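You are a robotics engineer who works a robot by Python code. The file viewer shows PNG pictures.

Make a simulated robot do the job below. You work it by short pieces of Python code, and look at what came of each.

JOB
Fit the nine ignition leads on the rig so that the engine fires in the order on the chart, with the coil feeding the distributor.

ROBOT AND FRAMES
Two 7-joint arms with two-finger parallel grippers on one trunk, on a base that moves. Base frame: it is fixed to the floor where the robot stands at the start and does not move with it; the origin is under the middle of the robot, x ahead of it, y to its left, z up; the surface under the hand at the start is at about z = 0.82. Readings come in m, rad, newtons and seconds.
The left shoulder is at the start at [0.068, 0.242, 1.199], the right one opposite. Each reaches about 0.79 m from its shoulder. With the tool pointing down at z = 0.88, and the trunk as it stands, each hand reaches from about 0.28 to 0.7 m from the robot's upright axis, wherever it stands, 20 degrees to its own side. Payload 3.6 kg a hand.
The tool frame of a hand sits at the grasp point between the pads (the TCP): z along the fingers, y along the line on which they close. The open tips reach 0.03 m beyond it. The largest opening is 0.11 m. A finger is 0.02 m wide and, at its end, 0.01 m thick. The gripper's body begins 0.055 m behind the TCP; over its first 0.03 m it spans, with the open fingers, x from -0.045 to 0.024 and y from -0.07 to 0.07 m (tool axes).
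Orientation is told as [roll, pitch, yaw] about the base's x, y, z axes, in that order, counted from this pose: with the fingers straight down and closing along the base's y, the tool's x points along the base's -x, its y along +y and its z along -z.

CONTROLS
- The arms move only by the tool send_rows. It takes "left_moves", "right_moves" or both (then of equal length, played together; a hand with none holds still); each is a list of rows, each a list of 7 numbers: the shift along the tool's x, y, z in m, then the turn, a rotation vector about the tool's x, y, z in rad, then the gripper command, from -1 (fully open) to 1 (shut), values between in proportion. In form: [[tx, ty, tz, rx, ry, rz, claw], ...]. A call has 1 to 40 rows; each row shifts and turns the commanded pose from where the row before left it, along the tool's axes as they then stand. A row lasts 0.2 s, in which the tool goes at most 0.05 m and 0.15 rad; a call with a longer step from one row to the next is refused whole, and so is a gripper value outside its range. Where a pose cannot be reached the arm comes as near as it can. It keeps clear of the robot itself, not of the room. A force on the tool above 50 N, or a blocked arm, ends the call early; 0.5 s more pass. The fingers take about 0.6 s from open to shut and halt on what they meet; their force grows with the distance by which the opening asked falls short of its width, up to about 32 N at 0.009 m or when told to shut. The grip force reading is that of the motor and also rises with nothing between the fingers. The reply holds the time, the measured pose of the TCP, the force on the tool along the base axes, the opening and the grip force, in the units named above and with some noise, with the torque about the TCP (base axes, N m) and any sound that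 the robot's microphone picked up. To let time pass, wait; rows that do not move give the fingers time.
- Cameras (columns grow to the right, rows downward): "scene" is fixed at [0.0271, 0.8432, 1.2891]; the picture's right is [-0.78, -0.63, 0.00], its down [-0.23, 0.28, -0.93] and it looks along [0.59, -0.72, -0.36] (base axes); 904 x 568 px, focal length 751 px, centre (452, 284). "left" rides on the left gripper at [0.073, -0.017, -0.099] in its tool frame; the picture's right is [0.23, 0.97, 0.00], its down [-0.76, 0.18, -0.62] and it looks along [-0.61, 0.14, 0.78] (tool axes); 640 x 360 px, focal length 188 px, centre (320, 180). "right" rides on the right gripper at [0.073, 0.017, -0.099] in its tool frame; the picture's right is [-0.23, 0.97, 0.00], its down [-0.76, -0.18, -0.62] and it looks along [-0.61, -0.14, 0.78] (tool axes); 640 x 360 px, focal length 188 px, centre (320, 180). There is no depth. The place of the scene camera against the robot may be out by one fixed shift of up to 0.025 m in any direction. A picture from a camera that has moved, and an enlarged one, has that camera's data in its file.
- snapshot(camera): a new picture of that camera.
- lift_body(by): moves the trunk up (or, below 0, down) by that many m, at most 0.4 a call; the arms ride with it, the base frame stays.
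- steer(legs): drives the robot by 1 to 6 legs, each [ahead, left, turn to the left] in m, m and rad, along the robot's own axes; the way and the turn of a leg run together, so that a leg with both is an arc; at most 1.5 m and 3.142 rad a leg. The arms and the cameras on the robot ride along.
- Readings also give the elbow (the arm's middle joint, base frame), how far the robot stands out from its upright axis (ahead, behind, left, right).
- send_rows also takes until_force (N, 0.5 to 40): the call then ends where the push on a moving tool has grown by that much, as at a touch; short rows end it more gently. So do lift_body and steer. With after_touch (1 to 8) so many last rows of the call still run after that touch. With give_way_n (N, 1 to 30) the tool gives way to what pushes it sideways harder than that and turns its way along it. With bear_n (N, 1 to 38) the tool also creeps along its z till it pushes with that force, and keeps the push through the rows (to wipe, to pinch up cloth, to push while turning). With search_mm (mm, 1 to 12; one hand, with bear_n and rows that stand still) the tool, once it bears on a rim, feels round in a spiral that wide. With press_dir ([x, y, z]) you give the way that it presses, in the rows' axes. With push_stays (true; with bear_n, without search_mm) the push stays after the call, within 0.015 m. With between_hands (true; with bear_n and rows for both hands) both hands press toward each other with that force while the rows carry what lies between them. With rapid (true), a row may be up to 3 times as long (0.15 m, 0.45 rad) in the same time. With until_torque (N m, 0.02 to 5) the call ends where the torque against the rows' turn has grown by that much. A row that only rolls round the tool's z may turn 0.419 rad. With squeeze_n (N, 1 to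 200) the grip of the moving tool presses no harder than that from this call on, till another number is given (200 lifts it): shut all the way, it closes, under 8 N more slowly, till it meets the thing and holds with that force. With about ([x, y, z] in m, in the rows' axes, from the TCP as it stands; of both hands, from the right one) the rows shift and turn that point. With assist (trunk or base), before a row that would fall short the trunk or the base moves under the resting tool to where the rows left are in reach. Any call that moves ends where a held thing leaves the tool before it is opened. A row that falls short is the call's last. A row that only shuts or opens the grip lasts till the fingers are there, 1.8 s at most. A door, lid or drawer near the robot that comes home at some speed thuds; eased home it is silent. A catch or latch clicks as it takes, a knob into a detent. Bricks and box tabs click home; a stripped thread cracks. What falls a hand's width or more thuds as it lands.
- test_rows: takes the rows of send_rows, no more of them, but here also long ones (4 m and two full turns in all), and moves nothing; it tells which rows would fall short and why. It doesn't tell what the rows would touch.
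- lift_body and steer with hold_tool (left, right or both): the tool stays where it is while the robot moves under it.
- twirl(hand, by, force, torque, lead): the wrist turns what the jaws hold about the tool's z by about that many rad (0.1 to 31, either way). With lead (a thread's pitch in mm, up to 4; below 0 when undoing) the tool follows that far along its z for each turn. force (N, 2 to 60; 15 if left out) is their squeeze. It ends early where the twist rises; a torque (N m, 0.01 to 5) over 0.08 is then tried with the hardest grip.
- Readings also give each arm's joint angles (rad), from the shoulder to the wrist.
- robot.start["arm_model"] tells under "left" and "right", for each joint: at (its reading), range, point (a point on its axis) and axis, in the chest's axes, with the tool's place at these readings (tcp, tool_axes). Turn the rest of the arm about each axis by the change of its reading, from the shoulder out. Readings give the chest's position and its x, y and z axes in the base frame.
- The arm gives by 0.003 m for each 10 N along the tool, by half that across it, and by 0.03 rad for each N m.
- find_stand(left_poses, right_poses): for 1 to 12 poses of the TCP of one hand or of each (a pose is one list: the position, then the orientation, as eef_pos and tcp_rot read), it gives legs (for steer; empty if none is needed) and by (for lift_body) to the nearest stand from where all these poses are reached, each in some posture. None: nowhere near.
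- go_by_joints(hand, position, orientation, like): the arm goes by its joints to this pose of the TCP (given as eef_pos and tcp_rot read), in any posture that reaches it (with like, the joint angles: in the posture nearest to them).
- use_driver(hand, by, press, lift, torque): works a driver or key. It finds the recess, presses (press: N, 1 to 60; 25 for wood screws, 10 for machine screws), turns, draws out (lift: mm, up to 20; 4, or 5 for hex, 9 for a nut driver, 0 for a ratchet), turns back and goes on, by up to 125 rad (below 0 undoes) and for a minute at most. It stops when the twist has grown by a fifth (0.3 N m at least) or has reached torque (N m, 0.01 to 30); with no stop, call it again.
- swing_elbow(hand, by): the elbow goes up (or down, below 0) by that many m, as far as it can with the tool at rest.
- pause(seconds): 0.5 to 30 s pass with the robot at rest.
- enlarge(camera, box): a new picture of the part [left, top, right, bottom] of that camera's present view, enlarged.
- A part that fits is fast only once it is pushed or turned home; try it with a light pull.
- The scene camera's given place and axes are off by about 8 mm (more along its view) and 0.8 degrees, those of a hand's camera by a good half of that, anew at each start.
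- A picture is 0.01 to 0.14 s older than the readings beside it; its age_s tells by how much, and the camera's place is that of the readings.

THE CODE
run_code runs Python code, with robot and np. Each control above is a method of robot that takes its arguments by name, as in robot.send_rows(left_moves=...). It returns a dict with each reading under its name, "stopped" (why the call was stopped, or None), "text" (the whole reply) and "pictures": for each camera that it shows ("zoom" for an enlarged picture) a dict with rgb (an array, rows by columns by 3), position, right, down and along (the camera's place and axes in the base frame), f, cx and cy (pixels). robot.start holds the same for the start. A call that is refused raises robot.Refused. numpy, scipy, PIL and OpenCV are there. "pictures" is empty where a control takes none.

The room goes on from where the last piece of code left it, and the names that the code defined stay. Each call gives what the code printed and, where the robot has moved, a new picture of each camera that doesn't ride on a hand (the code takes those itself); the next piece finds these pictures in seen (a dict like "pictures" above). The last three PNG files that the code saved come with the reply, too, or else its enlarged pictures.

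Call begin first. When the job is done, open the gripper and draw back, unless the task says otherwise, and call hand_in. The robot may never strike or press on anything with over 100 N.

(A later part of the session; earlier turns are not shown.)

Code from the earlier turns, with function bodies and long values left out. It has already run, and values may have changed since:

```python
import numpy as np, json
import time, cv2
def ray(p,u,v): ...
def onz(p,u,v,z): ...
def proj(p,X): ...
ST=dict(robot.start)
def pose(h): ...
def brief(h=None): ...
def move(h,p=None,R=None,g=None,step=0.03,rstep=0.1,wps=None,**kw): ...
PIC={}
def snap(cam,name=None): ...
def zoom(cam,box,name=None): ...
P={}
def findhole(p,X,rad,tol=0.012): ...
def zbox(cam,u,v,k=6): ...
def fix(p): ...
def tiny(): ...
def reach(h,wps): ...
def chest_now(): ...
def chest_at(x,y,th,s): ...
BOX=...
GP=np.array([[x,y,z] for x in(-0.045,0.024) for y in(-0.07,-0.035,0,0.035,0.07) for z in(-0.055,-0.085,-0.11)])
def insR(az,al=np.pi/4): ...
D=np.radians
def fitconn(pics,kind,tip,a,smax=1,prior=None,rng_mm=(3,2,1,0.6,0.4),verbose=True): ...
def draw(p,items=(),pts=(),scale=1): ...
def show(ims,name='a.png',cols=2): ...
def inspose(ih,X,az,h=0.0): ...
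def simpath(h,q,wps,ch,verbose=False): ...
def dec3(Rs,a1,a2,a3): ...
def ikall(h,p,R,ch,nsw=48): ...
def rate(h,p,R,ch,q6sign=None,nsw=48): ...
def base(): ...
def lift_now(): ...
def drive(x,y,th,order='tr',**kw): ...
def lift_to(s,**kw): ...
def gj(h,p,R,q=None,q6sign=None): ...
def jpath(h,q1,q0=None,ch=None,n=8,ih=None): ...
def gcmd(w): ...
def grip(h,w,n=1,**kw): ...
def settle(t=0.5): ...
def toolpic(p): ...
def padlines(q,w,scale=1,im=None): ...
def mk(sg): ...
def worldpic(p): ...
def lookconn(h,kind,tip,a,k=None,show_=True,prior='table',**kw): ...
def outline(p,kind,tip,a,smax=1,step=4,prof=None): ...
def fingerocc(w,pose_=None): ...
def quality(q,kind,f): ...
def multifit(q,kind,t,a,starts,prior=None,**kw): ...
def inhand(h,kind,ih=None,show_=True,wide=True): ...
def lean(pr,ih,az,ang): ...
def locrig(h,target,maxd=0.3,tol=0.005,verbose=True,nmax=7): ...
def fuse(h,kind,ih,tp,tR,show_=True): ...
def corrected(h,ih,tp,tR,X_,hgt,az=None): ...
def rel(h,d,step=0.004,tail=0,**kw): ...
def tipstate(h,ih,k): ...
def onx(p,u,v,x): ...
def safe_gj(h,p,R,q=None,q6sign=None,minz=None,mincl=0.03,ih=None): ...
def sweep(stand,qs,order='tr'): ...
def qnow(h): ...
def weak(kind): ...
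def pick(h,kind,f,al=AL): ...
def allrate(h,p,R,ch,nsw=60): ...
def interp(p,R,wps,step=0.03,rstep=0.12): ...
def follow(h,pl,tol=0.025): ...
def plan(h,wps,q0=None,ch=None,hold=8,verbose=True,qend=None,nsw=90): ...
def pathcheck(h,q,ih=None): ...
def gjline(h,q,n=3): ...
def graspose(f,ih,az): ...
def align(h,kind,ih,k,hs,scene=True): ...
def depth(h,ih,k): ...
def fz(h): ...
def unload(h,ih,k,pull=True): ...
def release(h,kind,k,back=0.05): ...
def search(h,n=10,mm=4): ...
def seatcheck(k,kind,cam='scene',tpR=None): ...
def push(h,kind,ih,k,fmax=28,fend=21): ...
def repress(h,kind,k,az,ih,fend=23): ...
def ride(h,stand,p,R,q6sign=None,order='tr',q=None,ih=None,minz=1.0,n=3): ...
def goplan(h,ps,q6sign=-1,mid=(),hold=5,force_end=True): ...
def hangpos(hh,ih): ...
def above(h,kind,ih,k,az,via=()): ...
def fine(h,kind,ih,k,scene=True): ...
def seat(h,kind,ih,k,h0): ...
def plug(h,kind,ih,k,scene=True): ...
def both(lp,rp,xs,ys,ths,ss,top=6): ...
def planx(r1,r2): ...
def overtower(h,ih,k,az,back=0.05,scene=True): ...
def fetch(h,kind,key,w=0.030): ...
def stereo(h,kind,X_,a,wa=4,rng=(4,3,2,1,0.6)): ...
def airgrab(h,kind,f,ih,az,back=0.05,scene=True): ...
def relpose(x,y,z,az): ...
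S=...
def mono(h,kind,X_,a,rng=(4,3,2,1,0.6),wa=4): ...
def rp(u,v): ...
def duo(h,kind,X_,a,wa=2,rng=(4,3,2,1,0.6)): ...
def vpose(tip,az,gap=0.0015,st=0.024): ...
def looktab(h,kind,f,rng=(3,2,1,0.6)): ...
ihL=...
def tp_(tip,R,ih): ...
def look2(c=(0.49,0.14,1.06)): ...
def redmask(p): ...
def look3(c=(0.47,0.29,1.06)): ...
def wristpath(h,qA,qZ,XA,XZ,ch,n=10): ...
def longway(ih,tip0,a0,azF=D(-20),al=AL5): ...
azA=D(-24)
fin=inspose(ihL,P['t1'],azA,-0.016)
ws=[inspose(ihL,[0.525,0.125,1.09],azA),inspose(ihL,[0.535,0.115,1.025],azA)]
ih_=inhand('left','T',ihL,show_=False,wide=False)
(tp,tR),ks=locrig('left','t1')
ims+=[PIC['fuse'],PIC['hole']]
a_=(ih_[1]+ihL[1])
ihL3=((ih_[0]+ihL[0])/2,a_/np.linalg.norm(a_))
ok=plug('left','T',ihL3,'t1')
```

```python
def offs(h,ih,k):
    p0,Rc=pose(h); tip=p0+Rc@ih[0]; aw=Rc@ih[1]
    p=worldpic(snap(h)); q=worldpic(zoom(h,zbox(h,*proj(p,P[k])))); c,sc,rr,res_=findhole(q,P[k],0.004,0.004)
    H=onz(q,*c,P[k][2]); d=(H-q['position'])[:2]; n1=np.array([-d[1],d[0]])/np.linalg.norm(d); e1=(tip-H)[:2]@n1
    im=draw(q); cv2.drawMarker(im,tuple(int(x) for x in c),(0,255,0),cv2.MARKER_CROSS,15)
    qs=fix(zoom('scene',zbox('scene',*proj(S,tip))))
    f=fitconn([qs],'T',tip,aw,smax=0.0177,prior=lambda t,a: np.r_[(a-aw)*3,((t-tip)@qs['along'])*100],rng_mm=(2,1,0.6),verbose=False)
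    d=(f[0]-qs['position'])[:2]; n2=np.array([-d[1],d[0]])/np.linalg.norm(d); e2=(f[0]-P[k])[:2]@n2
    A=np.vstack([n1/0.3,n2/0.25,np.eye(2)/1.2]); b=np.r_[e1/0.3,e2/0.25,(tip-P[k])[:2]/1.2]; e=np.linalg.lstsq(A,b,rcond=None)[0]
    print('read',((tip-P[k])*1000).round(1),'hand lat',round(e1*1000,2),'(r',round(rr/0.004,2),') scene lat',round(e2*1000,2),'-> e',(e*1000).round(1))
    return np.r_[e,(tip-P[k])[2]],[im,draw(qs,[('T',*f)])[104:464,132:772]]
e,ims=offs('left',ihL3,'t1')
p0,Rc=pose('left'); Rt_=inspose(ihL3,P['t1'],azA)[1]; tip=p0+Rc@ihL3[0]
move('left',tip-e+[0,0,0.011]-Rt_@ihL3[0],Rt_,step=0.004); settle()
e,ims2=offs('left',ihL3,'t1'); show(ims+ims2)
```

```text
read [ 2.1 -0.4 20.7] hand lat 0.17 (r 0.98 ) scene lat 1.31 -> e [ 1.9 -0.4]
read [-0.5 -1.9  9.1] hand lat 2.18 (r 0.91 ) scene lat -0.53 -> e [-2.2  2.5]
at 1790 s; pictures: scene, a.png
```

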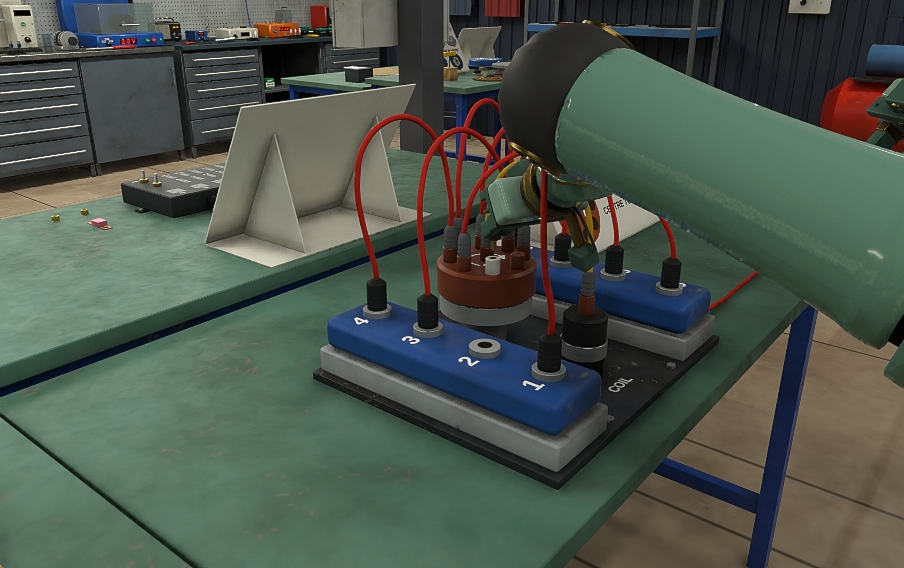

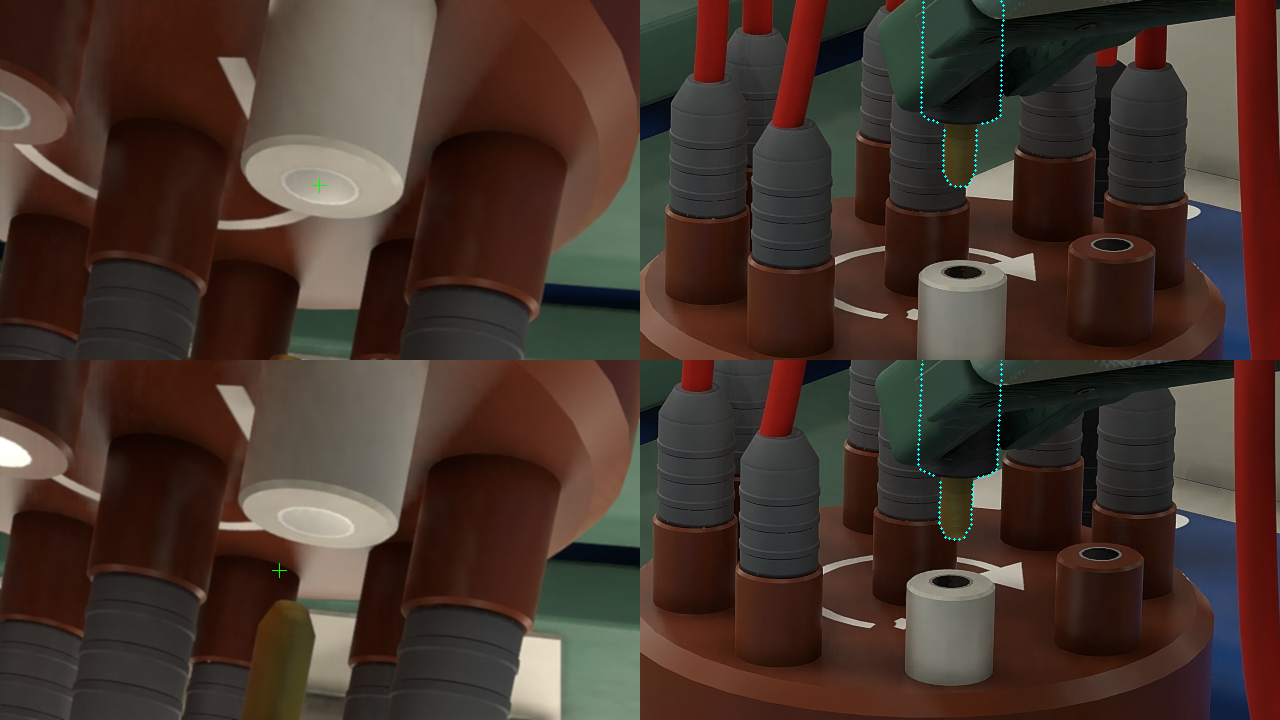

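```python
h,k,ih='left','t1',ihL3
p0,Rc=pose(h); tip=p0+Rc@ih[0]
p=worldpic(snap(h)); q=worldpic(zoom(h,zbox(h,*proj(p,P[k])))); H=onz(q,317,162,P[k][2]); d=(H-q['position'])[:2]; n1=np.array([-d[1],d[0]])/np.linalg.norm(d); e1=(tip-H)[:2]@n1
d=(P[k]-S['position'])[:2]; n2=np.array([-d[1],d[0]])/np.linalg.norm(d); e2=-0.00053
A=np.vstack([n1/0.3,n2/0.25,np.eye(2)/1.2]); b=np.r_[e1/0.3,e2/0.25,(tip-P[k])[:2]/1.2]; e=np.linalg.lstsq(A,b,rcond=None)[0]; print(e1,e,(H-P[k]),tip-P[k])
if np.linalg.norm(e)<0.002:
    rel(h,[-e[0],-e[1],-0.0055],step=0.003); settle()
    ok=seat(h,'T',ih,k,0.0045); print(ok)
    if ok: unload(h,ih,k); release(h,'T',k)
brief('left'); show([draw(snap('left')),draw(fix(zoom('scene',zbox('scene',520,220,2.5))))])
```

```text
-0.001155725002986665 [ 0.0002 -0.0013] [-0.0048  0.0005  0.    ] [-0.0005 -0.0019  0.0091]
  >> stopped in row 5 (left hand): the force on the tool changed by as much as was asked; the commanded pose now lies on the row's line, as far along as the tool got
tip-hole [ 0.8  0.2 -2.9] F [0.7, -1.6, -0.9] T [-0.07, 0.02, -0.04] w 0.0145
on the rim
  >> the left tool went since the first touch: [-0.0003, 0.0, -0.0051]
  >> stopped in row 3 (left hand): it sank and bears again, or is held from two sides; the commanded pose is now the measured one
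tip-hole [-0.5  0.1 -9.7] F [-0.8, 0.1, 2.1] T [-0.04, 0.05, -0.03] w 0.0145
   d 9.7 F [-2.7, 2.4, 6.6]
   d 10.7 F [-2.8, 2.5, 11.2]
   d 11.7 F [-2.1, 0.3, 13.7]
  >> heard: snap
   d 14.4 F [-1.9, 1.4, 11.7]
   d 15.7 F [0.3, 0.4, 17.9]
snap True
True
tip-hole [ -0.9   0.1 -15.9] F [0.1, 3.2, -3.9] T [0.09, 0.13, 0.06] w 0.0145
left t 1806.8 p [0.4949 0.133  1.0269] rpy [-0.003 -0.998 -0.419] F [-0.2, -0.4, -1.3] w 0.0239 gf 0.0 q [2.114, 0.218, -2.126, 1.571, -2.616, 0.953, -1.73] stop None
at 1807 s; pictures: scene, a.png
```

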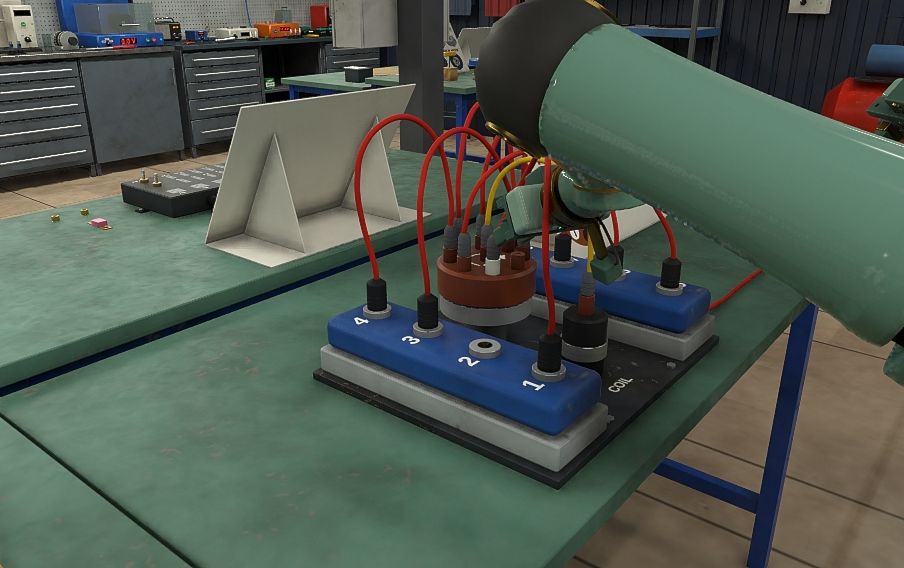

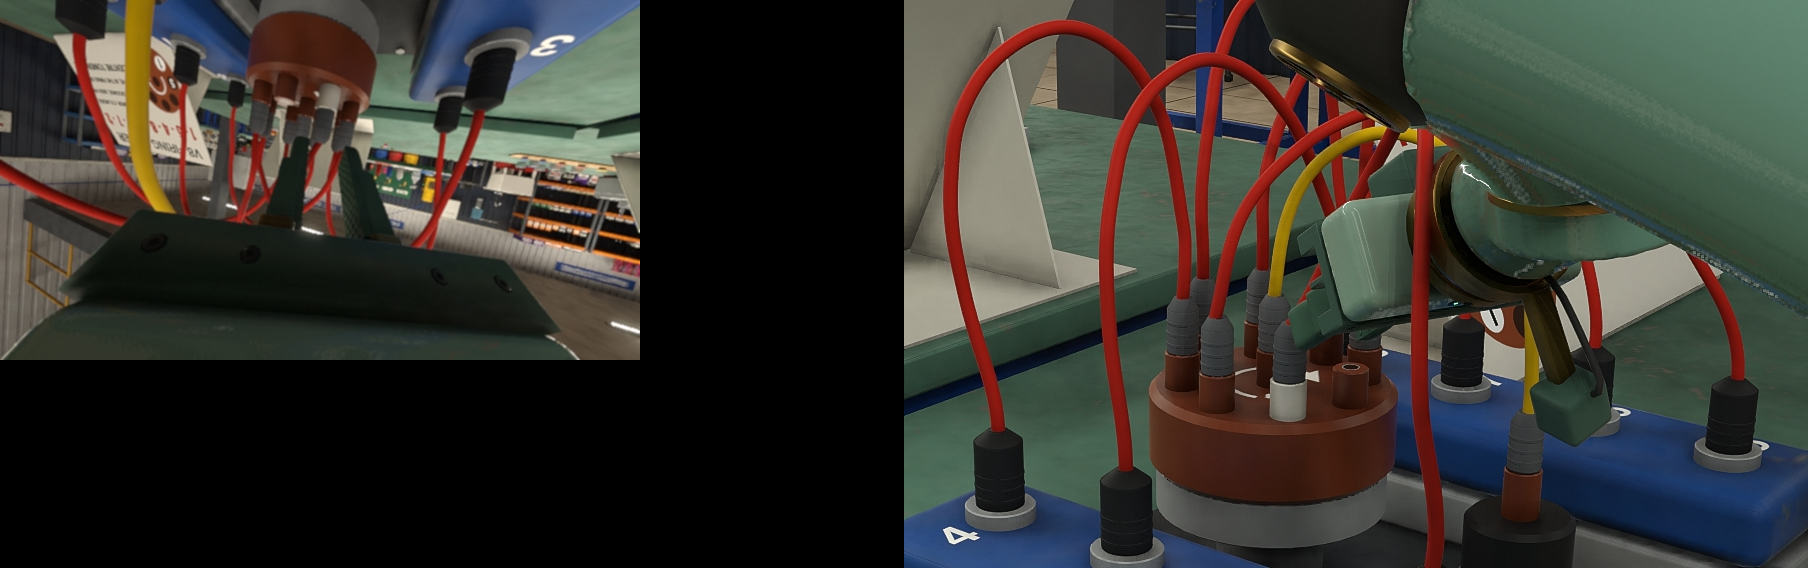

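```python
b=base(); drive(b[0]-0.07,b[1]-0.005,np.degrees(b[2]),until_force=4); settle(); brief('left'); a1=draw(fix(zoom('scene',zbox('scene',560,210,2.2))))
if not ST['stopped']:
    b=base(); drive(b[0]-0.12,b[1]+0.0,np.degrees(b[2]),until_force=4); settle(1); brief('left')
show([a1,draw(snap('left'))])
```

```text
>> stopped in leg 1: the force on the tool changed by as much as was asked; the commanded pose now lies on the row's line, as far along as the tool got
base [-0.2302  0.2346 -0.198 ] stopped in leg 1: the force on the tool changed by as much as was asked; the commanded pose now lies on the row's line, as far along as the tool got
left t 1810.5 p [0.4323 0.1274 1.0236] rpy [-0.01  -1.    -0.417] F [1.5, -0.8, -1.7] w 0.0239 gf 0.1 q [2.105, 0.222, -2.124, 1.567, -2.625, 0.942, -1.724] stop None
  >> stopped in leg 1: the force on the tool changed by as much as was asked; the commanded pose now lies on the row's line, as far along as the tool got
base [-0.2357  0.236  -0.189 ] stopped in leg 1: the force on the tool changed by as much as was asked; the commanded pose now lies on the row's line, as far along as the tool got
left t 1813.7 p [0.4242 0.1273 1.0226] rpy [-0.022 -1.005 -0.415] F [2.3, -0.6, -0.9] w 0.0239 gf 0.0 q [2.096, 0.227, -2.121, 1.564, -2.634, 0.93, -1.719] stop None
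at 1814 s; pictures: scene, a.png
```

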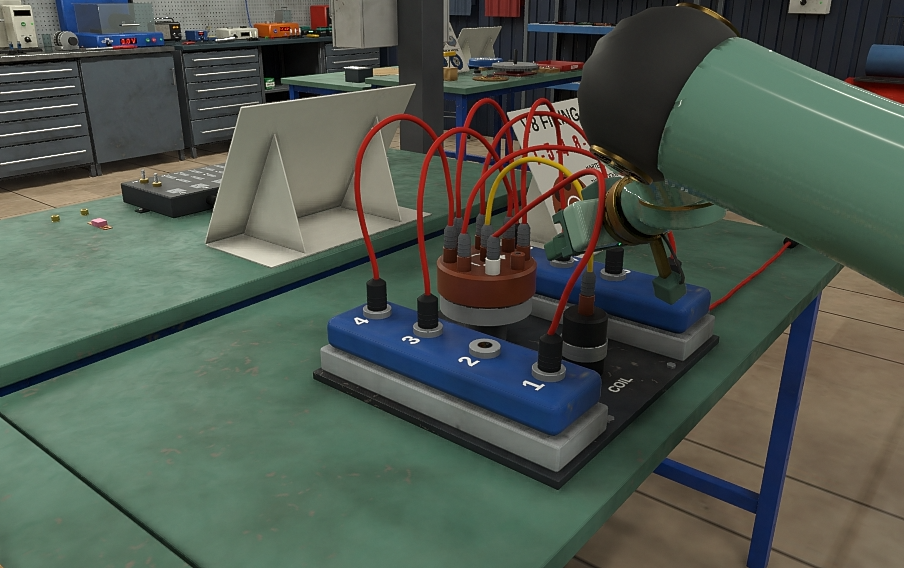

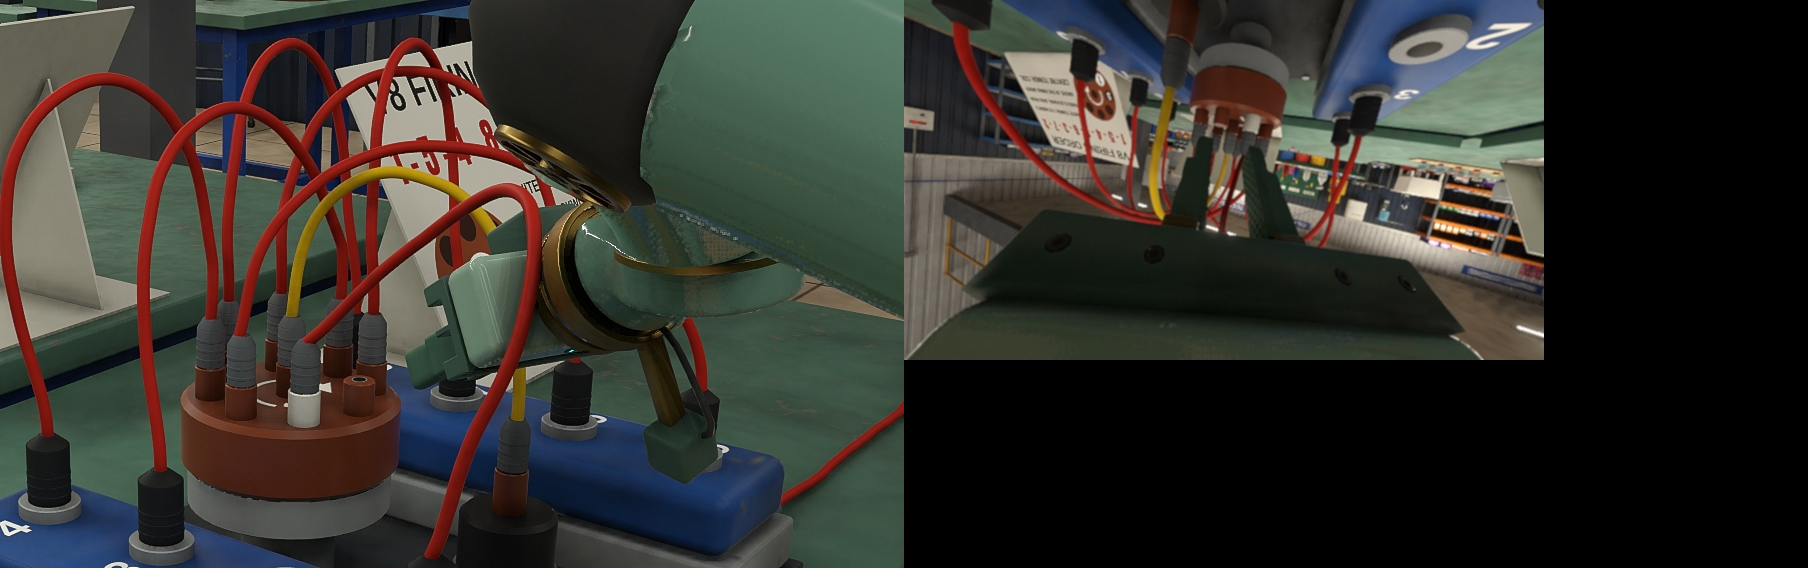

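```python
rel('left',[0.055,0.0,0.0],step=0.006); settle(1); brief('left')
wps=[(np.array([0.30,-0.07,1.20]),insR(D(55),D(55)))]
print(simpath('right',qnow('right'),wps,chest_now()))
if reach('right',wps): move('right',wps=wps,step=0.03)
settle()
def look4(c=(0.44,0.15,1.08),k=2.2):
    pr_=worldpic(snap('right')); u_,v_=proj(pr_,c)
    qr=worldpic(zoom('right',zbox('right',u_,v_,k))); qs=fix(zoom('scene',zbox('scene',560,210,2.2)))
    im=draw(qr,scale=1.5); return [np.ascontiguousarray(im[::-1,::-1]),draw(qs)]
show(look4()); print(GP.round(3))
```

```text
left t 1816.9 p [0.4785 0.1279 1.0236] rpy [-0.02  -1.004 -0.415] F [0.2, 0.9, -0.4] w 0.0239 gf 0.0 q [2.033, 0.185, -2.114, 1.306, -2.47, 0.768, -1.869] stop None
(array([ 1.5418,  0.7513, -0.6632,  1.5188,  2.2969, -1.7348,  0.1285]), 0.0, 0.2, (0.217, 'A5b'))
[[-0.045 -0.07  -0.055]
 [-0.045 -0.07  -0.085]
 [-0.045 -0.07  -0.11 ]
 [-0.045 -0.035 -0.055]
 [-0.045 -0.035 -0.085]
 [-0.045 -0.035 -0.11 ]
 [-0.045  0.    -0.055]
 [-0.045  0.    -0.085]
 [-0.045  0.    -0.11 ]
 [-0.045  0.035 -0.055]
 [-0.045  0.035 -0.085]
 [-0.045  0.035 -0.11 ]
 [-0.045  0.07  -0.055]
 [-0.045  0.07  -0.085]
 [-0.045  0.07  -0.11 ]
 [ 0.024 -0.07  -0.055]
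 [ 0.024 -0.07  -0.085]
 [ 0.024 -0.07  -0.11 ]
 [ 0.024 -0.035 -0.055]
 [ 0.024 -0.035 -0.085]
 [ 0.024 -0.035 -0.11 ]
 [ 0.024  0.    -0.055]
 [ 0.024  0.    -0.085]
 [ 0.024  0.    -0.11 ]
 [ 0.024  0.035 -0.055]
 [ 0.024  0.035 -0.085]
 [ 0.024  0.035 -0.11 ]
 [ 0.024  0.07  -0.055]
 [ 0.024  0.07  -0.085]
 [ 0.024  0.07  -0.11 ]]
at 1819 s; pictures: scene, a.png
```

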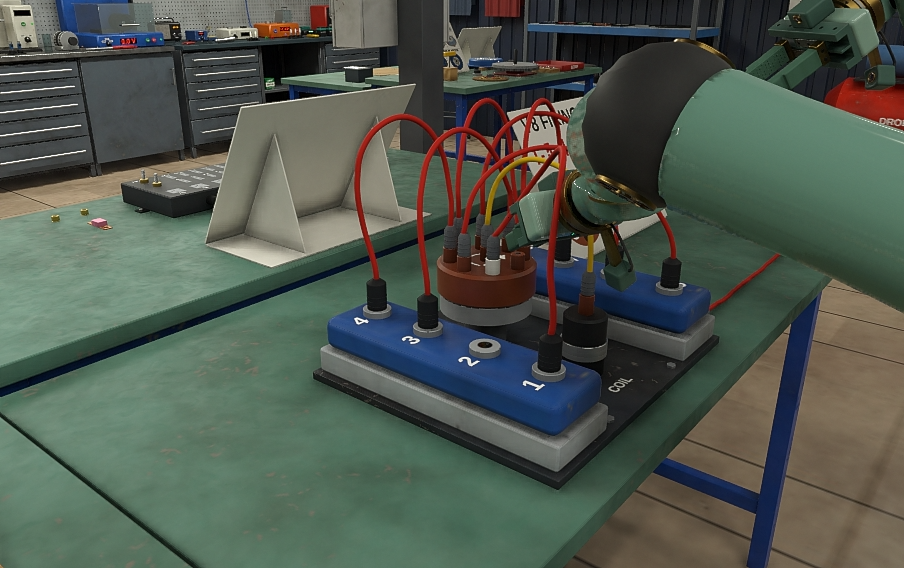

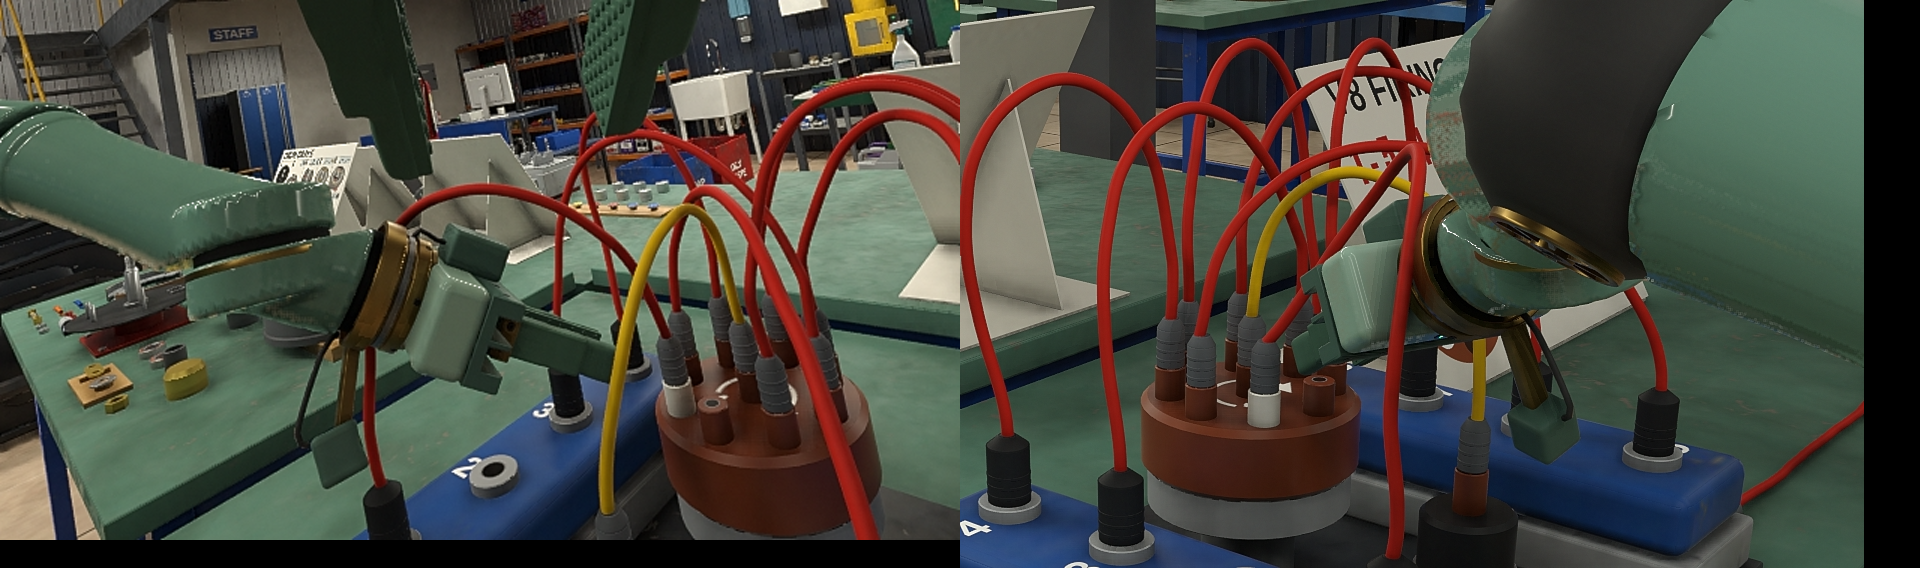

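```python
p0,Rc=pose('left')
w1_=(np.array([0.47,0.122,1.005]),insR(D(-2),D(60))); w2_=(np.array([0.40,0.122,1.0]),insR(D(-2),D(60)))
print(simpath('left',qnow('left'),[w1_,w2_],chest_now(),verbose=True))
if reach('left',[w1_]):
    move('left',wps=[w1_],step=0.004,rstep=0.04); settle(1); brief('left')
show(look4())
```

```text
[ 2.01 -0.03 -2.19  1.18 -2.59  1.2  -1.67] 0.0001 0.27 (0.068, 'AY')
    [ 2.11 -0.03 -2.22  1.5  -2.66  1.38 -1.5 ] 0.0001 0.2 (0.068, 'AY')
(array([ 2.1136, -0.0306, -2.2234,  1.4976, -2.6621,  1.3825, -1.5027]), 0.0001, 0.2, (0.068, 'AY'))
left t 1822.9 p [0.4713 0.122  1.0057] rpy [ 0.002 -1.046 -0.032] F [0.0, 0.2, -0.1] w 0.0239 gf 0.0 q [2.016, -0.042, -2.201, 1.18, -2.573, 1.201, -1.663] stop None
at 1823 s; pictures: scene, a.png
```

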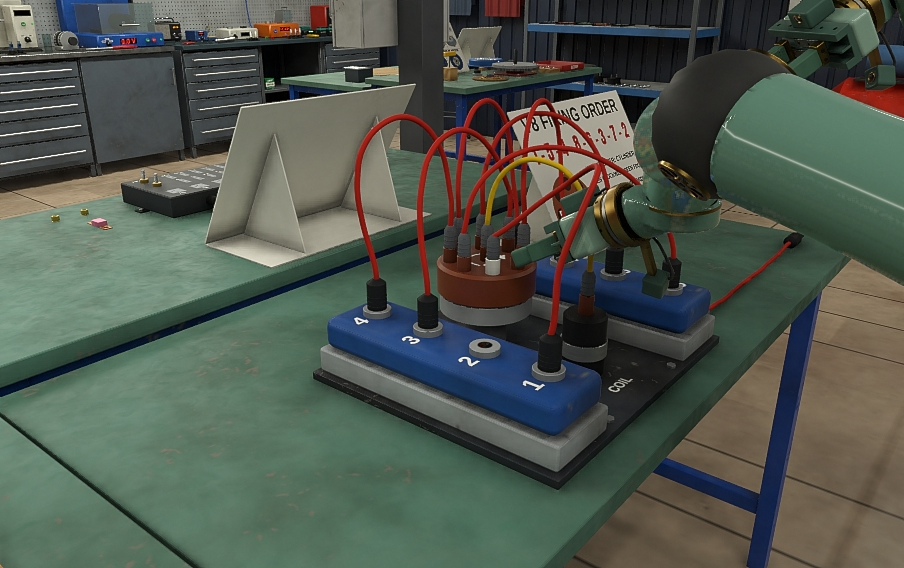

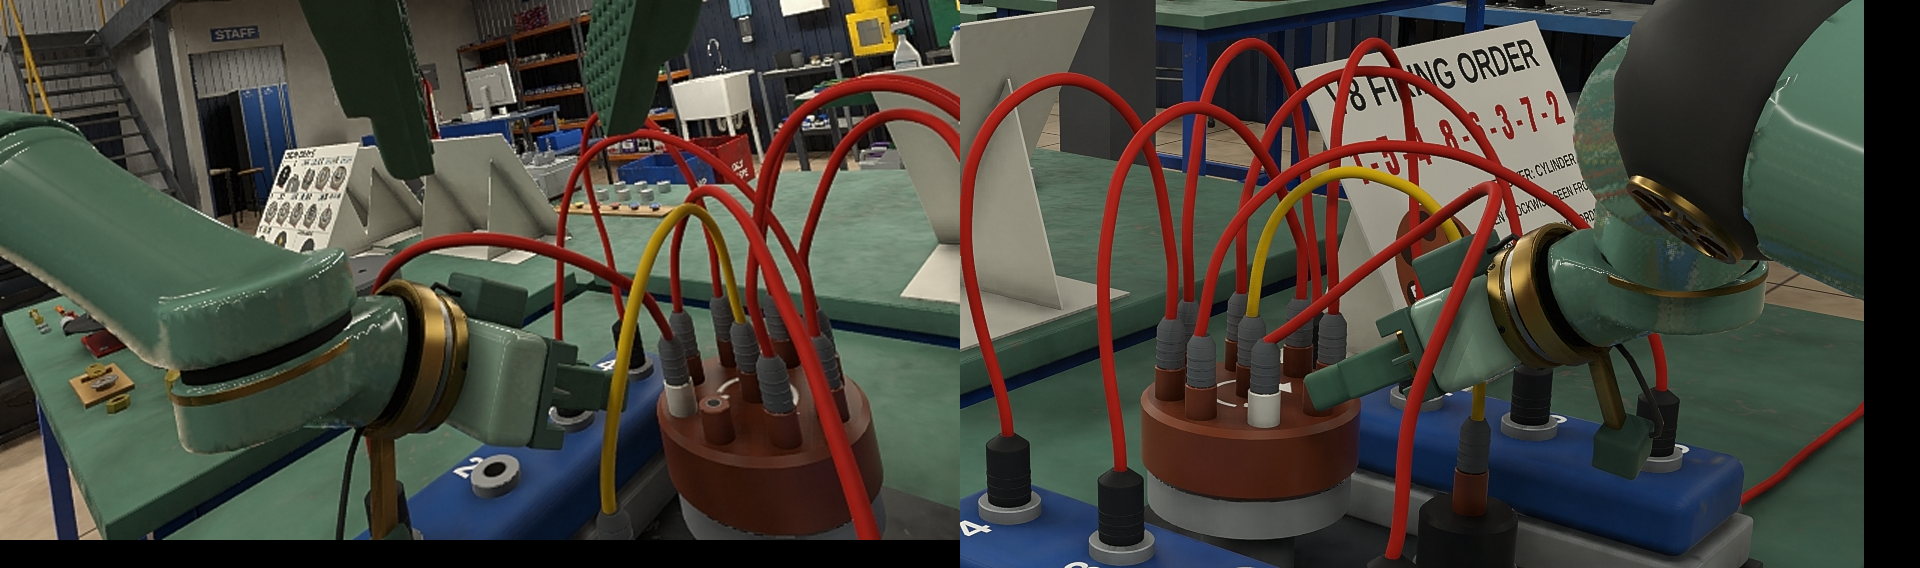

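```python
ims=[]
for i in range(2):
    r=rel('left',[-0.025,0.0,-0.006],step=0.003,until_force=2.5); settle(1); brief('left'); ims+=look4()
    if r['stopped']: break
show(ims)
```

```text
left t 1826.1 p [0.444  0.1214 0.9984] rpy [ 0.002 -1.046 -0.032] F [0.3, 0.6, -0.1] w 0.0239 gf 0.0 q [2.047, -0.037, -2.218, 1.304, -2.615, 1.267, -1.588] stop None
left t 1829.3 p [0.4211 0.1217 0.9918] rpy [ 0.002 -1.046 -0.032] F [0.1, 0.0, 0.0] w 0.0239 gf 0.1 q [2.075, -0.038, -2.234, 1.41, -2.649, 1.33, -1.524] stop None
at 1829 s; pictures: scene, a.png
```

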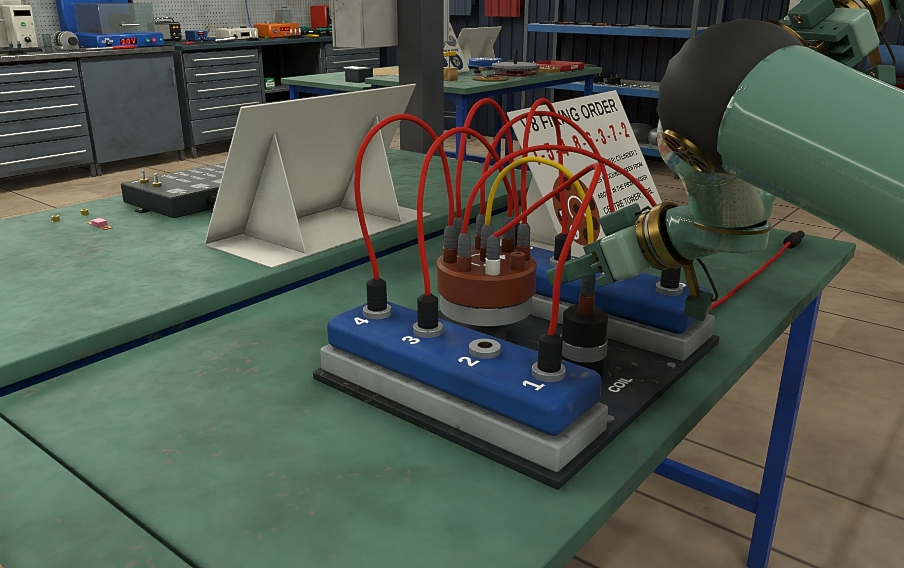

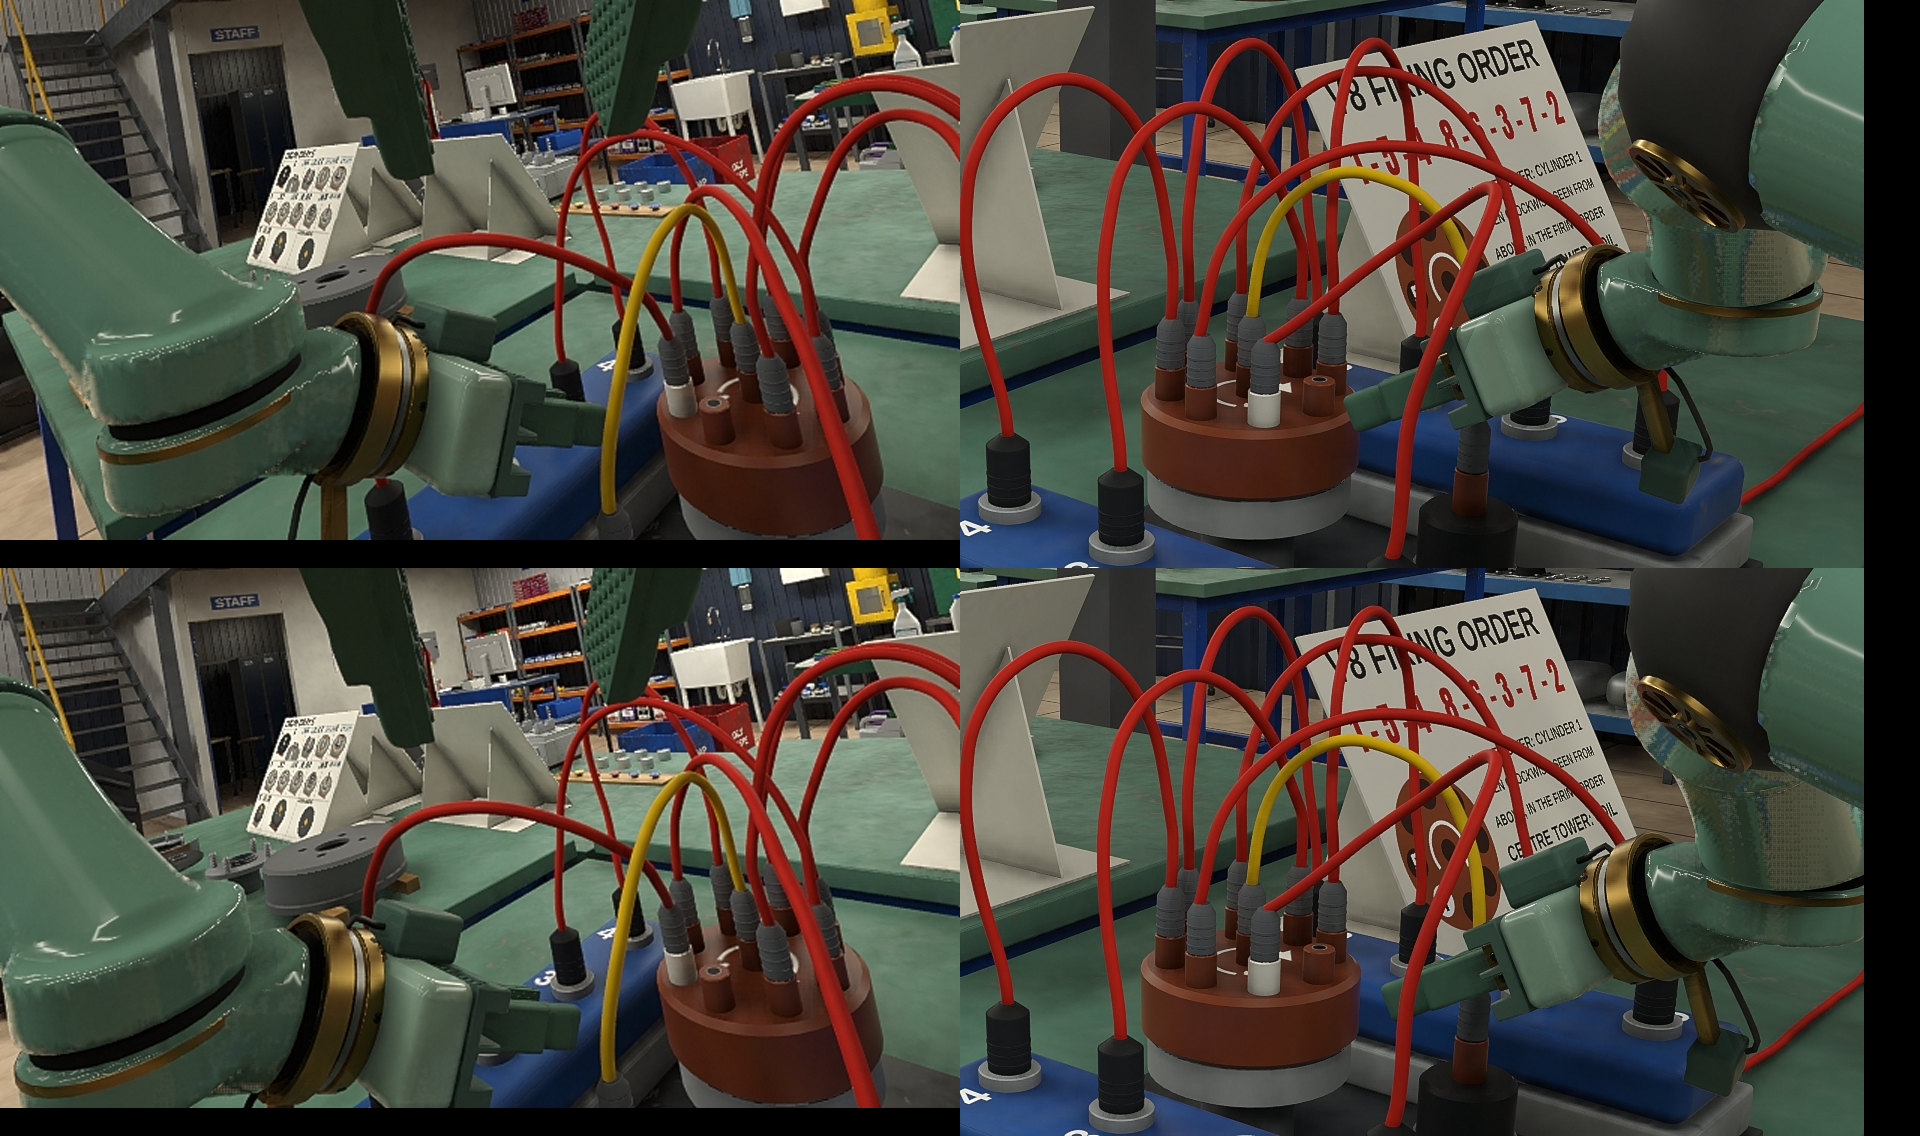

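```python
def tricurve(pa,ptsa,pb,polyb,t0=0.5,t1=1.3):
    polyb=np.array(polyb,float); dense=np.vstack([np.linspace(a,b,30) for a,b in zip(polyb[:-1],polyb[1:])]); out=[]
    for uv in ptsa:
        o,d=ray(pa,*uv); ts=np.linspace(t0,t1,801); X=o+ts[:,None]*d; U=np.array([proj(pb,x) for x in X])
        dd=np.linalg.norm(U[:,None]-dense[None],axis=2).min(1); i=dd.argmin(); out.append(np.r_[X[i],dd[i]])
    return np.array(out)
pr_=worldpic(snap('right')); u_,v_=proj(pr_,(0.44,0.15,1.08)); qr=worldpic(zoom('right',zbox('right',u_,v_,2.2))); qs=fix(zoom('scene',zbox('scene',560,210,2.2)))
polyb=[((960-x)/1.5,(540-(y-568))/1.5) for x,y in[(668,903),(650,875),(620,850),(560,820),(480,806),(420,812),(385,840),(368,900)]]
C=tricurve(qs,[(x-960,y-568) for x,y in[(1275,905),(1310,878),(1350,850),(1385,822),(1420,795),(1455,768),(1480,755),(1497,757),(1490,790),(1472,835)]],qr,polyb,0.7,1.05)
n_=np.array([0.589,0.808,0])
for c in C: print(c.round(3),'offset',round((c[:3]-P['t1'])@n_,3))
show([draw(qr,pts=C[:,:3])])
```

```text
[0.549 0.104 1.003 0.109] offset -0.005
[0.428 0.246 1.075 0.139] offset 0.04
[0.512 0.084 1.038 0.21 ] offset -0.042
[0.42  0.198 1.093 0.214] offset -0.004
[0.415 0.175 1.102 0.166] offset -0.025
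[0.438 0.103 1.099 0.118] offset -0.07
[0.418 0.115 1.11  1.796] offset -0.073
[0.407 0.116 1.111 0.12 ] offset -0.078
[0.45  0.04  1.074 0.146] offset -0.114
[0.386 0.175 1.087 0.249] offset -0.042
at 1829 s; pictures: a.png
```

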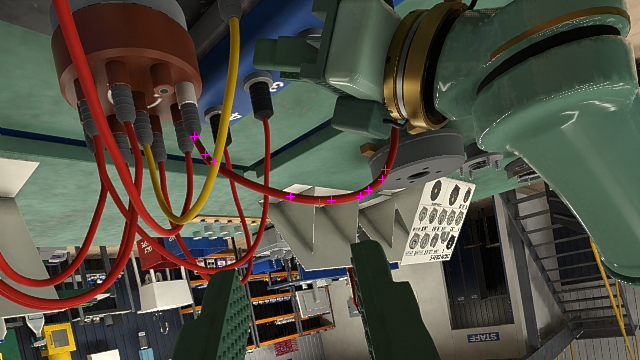

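```python
rel('right',[-0.04,-0.08,0.03],step=0.03)
Rv=insR(D(-36),D(10))
wps=[(np.array([0.35,0.122,0.995]),insR(D(-2),D(55))),(np.array([0.33,0.11,1.10]),insR(D(-15),D(35))),(np.array([0.36,0.075,1.17]),Rv),(np.array([0.395,0.078,1.12]),Rv)]
pushw=[(np.array([0.45,0.155,1.13]),Rv),(np.array([0.49,0.225,1.12]),Rv)]
print(simpath('left',qnow('left'),wps+pushw,chest_now(),verbose=True))
if reach('left',wps):
    r=move('left',wps=wps[:1],step=0.01); grip('left',0.004)
    r=move('left',wps=wps[1:],step=0.012,rstep=0.08); settle(); brief('left')
show(look4())
```

```text
[ 2.17 -0.03 -2.19  1.65 -2.59  1.45 -1.47] 0.0001 0.24 (0.139, 'A5b')
    [ 2.31  0.11 -1.94  1.53 -1.99  1.36 -2.15] 0.0001 0.24 (0.139, 'A5b')
    [ 2.21 -0.34 -1.96  0.28 -1.64  2.02 -3.  ] 0.1278 0.0 (0.139, 'A5b')
    [ 2.11 -0.34 -2.02  0.24 -1.55  1.9  -3.  ] 0.1278 0.0 (0.139, 'A5b')
    [ 2.11 -0.19 -2.07  0.25 -1.51  1.91 -3.  ] 0.1635 0.0 (0.139, 'A5b')
    [ 2.15  0.06 -2.04  0.53 -1.48  1.76 -3.  ] 0.2073 -0.1 (0.13, 'A3')
(array([ 2.1487,  0.0594, -2.0398,  0.5316, -1.4794,  1.7626, -2.997 ]), 0.2073, -0.1, (0.13, 'A3'))
left hand would fall short: row 8, 9, 10, 11 (row 8: joint 7 at its end (1 is at the shoulder); short by 0.006 m and 0.035 rad; no clear posture reaches the last pose from here; it does with the base 0.1 m ahead and 0.0 to the left; it does with the tool turned by [0.07, -0.506, 0.07] rad about the base axes; with assist the robot looks for a place from which the rows are in reach)
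at 1831 s; pictures: scene, a.png
```

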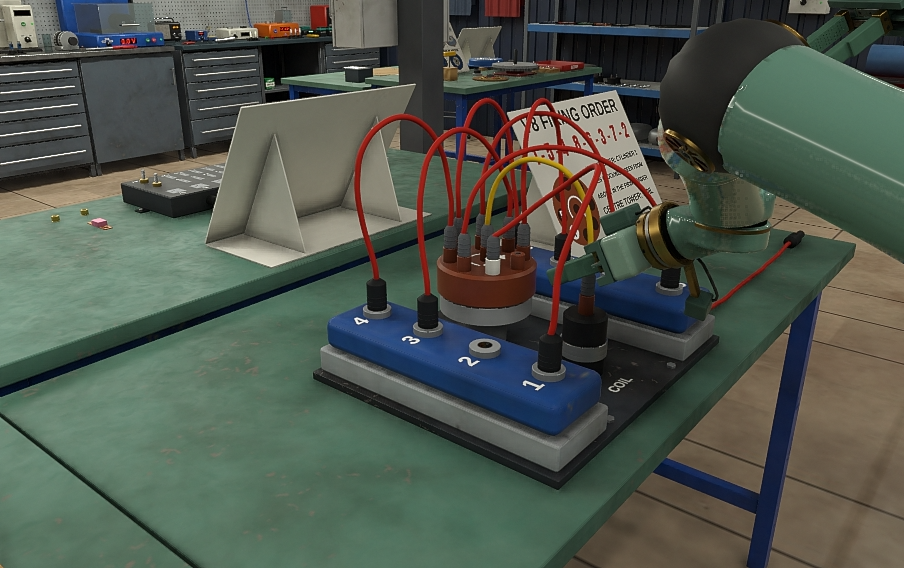

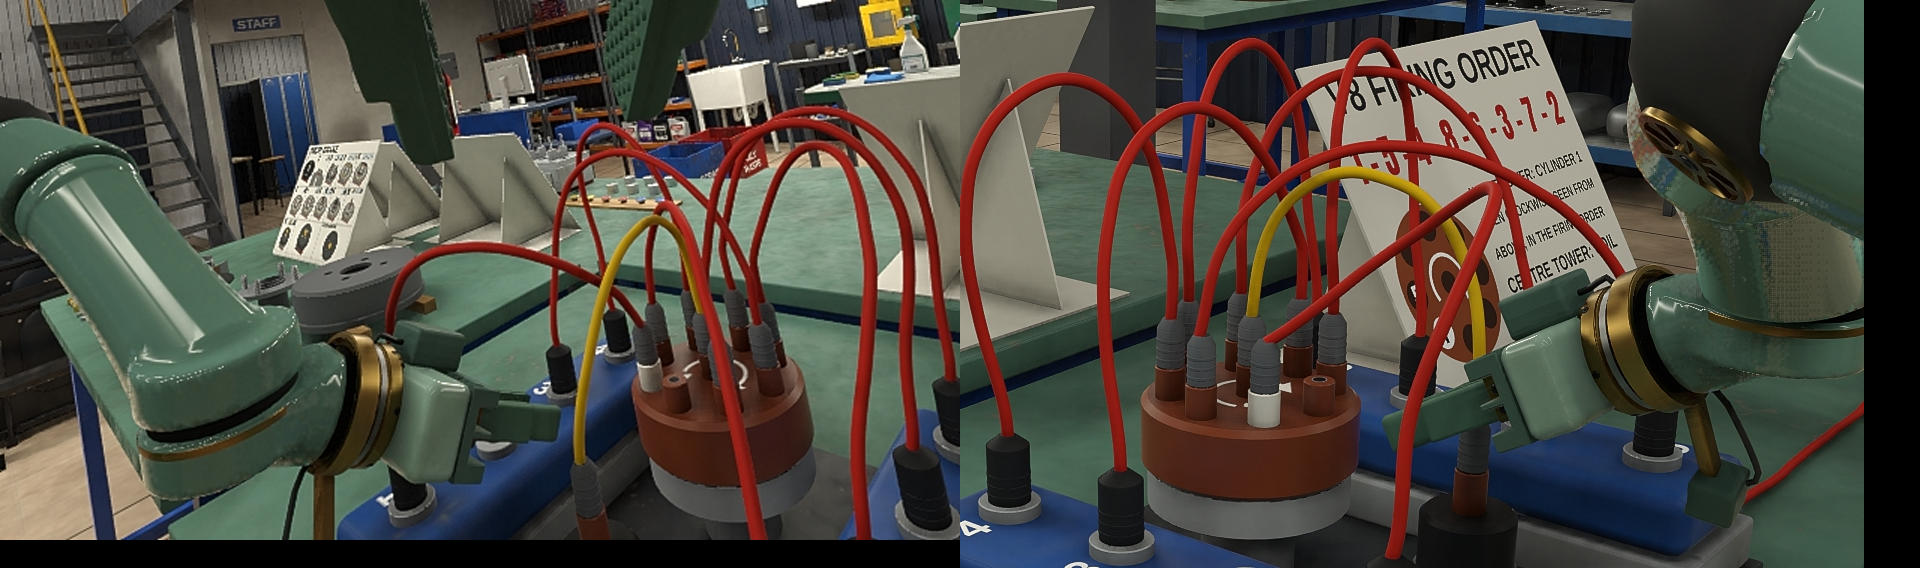

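```python
BOX['A1']=((0.38,0.08,0.8),(0.56,0.23,1.12))
wps=[(np.array([0.34,0.122,0.995]),insR(D(-2),D(55))),(np.array([0.29,0.19,1.10]),insR(D(-10),D(45)))]
print(simpath('left',qnow('left'),wps,chest_now(),verbose=True))
if reach('left',wps):
    move('left',wps=wps,step=0.012,rstep=0.08)
    p0,Rc=pose('right'); move('right',np.array([0.17,-0.25,1.22]),insR(D(55)),step=0.03)
    lift_to(0.14); brief()
    stB=(-0.05,0.05,0); chB=chest_at(-0.05,0.05,0,0.14)
    r=rate('left',np.array([0.36,0.10,1.28]),Rv,chB,-1); print(r); ql=r[1]
    jpath('left',ql); print(pathcheck('left',ql),sweep(stB,{'left':ql,'right':qnow('right')},'tr'))
tiny()
```

```text
[ 2.18 -0.04 -2.19  1.68 -2.59  1.47 -1.45] 0.0001 0.24 (0.1, 'A1')
    [ 2.45  0.32 -2.02  2.01 -2.26  1.41 -1.76] 0.0001 0.24 (0.1, 'A1')
(array([ 2.4534,  0.3165, -2.0216,  2.0115, -2.2647,  1.4105, -1.7618]), 0.0001, 0.24, (0.1, 'A1'))
lift 0.14 None
left t 1839.4 p [0.2893 0.19   1.2907] rpy [ 0.    -0.793 -0.175] F [-0.5, 0.9, 0.2] w 0.0239 gf 0.1 q [2.307, 0.271, -2.101, 1.85, -2.203, 1.274, -1.808] stop None
right t 1839.4 p [ 0.1696 -0.2494  1.4094] rpy [-0.011 -0.783  0.962] F [-0.4, -0.2, -0.1] w 0.0399 gf 0.1 q [1.644, 1.061, -0.829, 1.206, 2.766, -2.251, 0.03] stop None
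(0.7, array([ 1.9349,  0.4431, -1.5321,  1.8583,  2.3607, -1.8585,  1.3933]), 0.5, 0.281, array([0.2671, 0.3992, 1.4338]))
   [0.287 0.19  1.291] z [ 0.7  -0.12 -0.7 ] (0.238, 'A1')
   [0.206 0.128 1.266] z [ 0.29 -0.44 -0.85] (0.23, 'A1')
   [0.144 0.067 1.306] z [-0.02 -0.75 -0.66] (0.251, 'scam')
   [0.137 0.03  1.379] z [-0.05 -0.95 -0.3 ] (0.247, 'scam')
   [0.185 0.027 1.43 ] z [ 0.21 -0.98 -0.06] (0.242, 'scam')
   [0.245 0.055 1.424] z [ 0.52 -0.84 -0.13] (0.234, 'scam')
   [0.27  0.102 1.37 ] z [ 0.65 -0.62 -0.44] (0.225, 'scam')
   [0.24  0.156 1.309] z [ 0.48 -0.37 -0.8 ] (0.217, 'scam')
   [0.175 0.209 1.28 ] z [ 0.12 -0.13 -0.98] (0.208, 'scam')
(1.24, (0.208, 'scam'), 0.264) {'left': (0.173, 'A7'), 'right': (0.38, 'A5b')}
at 1839 s; pictures: scene, z.png
```

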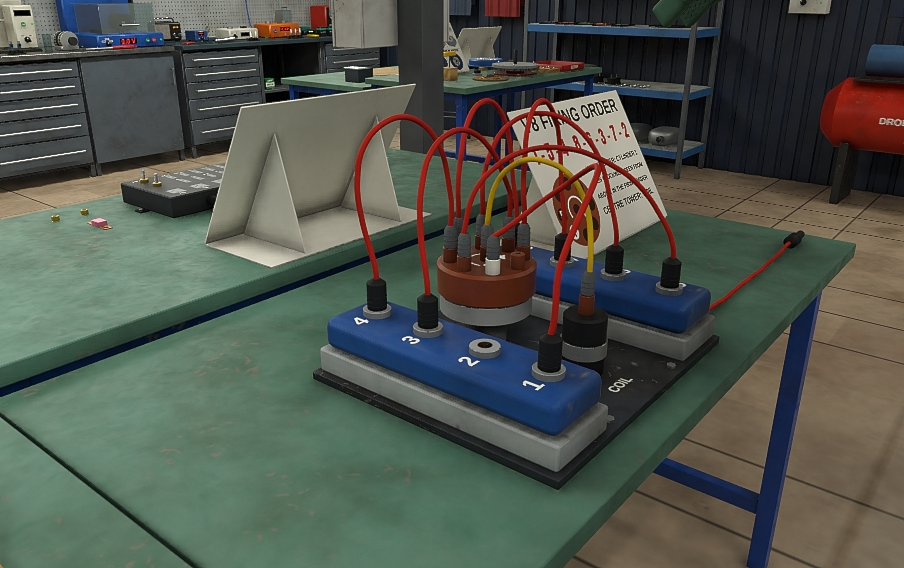

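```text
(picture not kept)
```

```python
if ride('left',stB,None,None,order='tr',q=ql,n=6):
    grip('left',0.004)
    wps=[(np.array([0.375,0.075,1.18]),Rv),(np.array([0.392,0.078,1.12]),Rv)]
    print(simpath('left',qnow('left'),wps+pushw,chest_now(),verbose=True))
    wr=[(np.array([0.33,-0.17,1.22]),insR(D(65),D(55)))]
    if reach('right',wr): move('right',wps=wr,step=0.03)
    if reach('left',wps): move('left',wps=wps,step=0.012); settle()
brief(); show(look4(k=2.5))
```

```text
sweep {'left': (0.173, 'A7'), 'right': (0.38, 'A5b')} path (1.24, (0.208, 'scam'), 0.264)
base [-0.0564  0.0522  0.001 ] None
    [ 1.74  0.37 -1.62  1.82  2.07 -1.7   1.35] 0.0 0.59 (0.189, 'A1')
    [ 1.6   0.36 -1.64  1.75  1.91 -1.64  1.28] 0.0 0.59 (0.128, 'A1')
    [ 1.58  0.51 -1.58  1.63  1.95 -1.66  1.  ] 0.0 0.59 (0.128, 'A1')
    [ 1.52  0.61 -1.52  1.48  1.95 -1.66  0.75] 0.0 0.59 (0.105, 'A3')
(array([ 1.5219,  0.6077, -1.5235,  1.4824,  1.9524, -1.6618,  0.7513]), 0.0, 0.59, (0.105, 'A3'))
left t 1859.7 p [0.3915 0.0789 1.1204] rpy [ 0.004 -0.177 -0.631] F [0.7, 1.1, -1.0] w 0.0033 gf 0.1 q [1.62, 0.361, -1.67, 1.763, 1.908, -1.616, 1.276] stop None
right t 1859.7 p [ 0.3361 -0.1706  1.2163] rpy [-0.009 -0.958  1.141] F [0.3, -0.5, 0.6] w 0.0399 gf 0.0 q [0.801, 1.412, -0.742, 2.264, 2.128, -0.895, -0.26] stop None
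at 1860 s; pictures: scene, a.png
```

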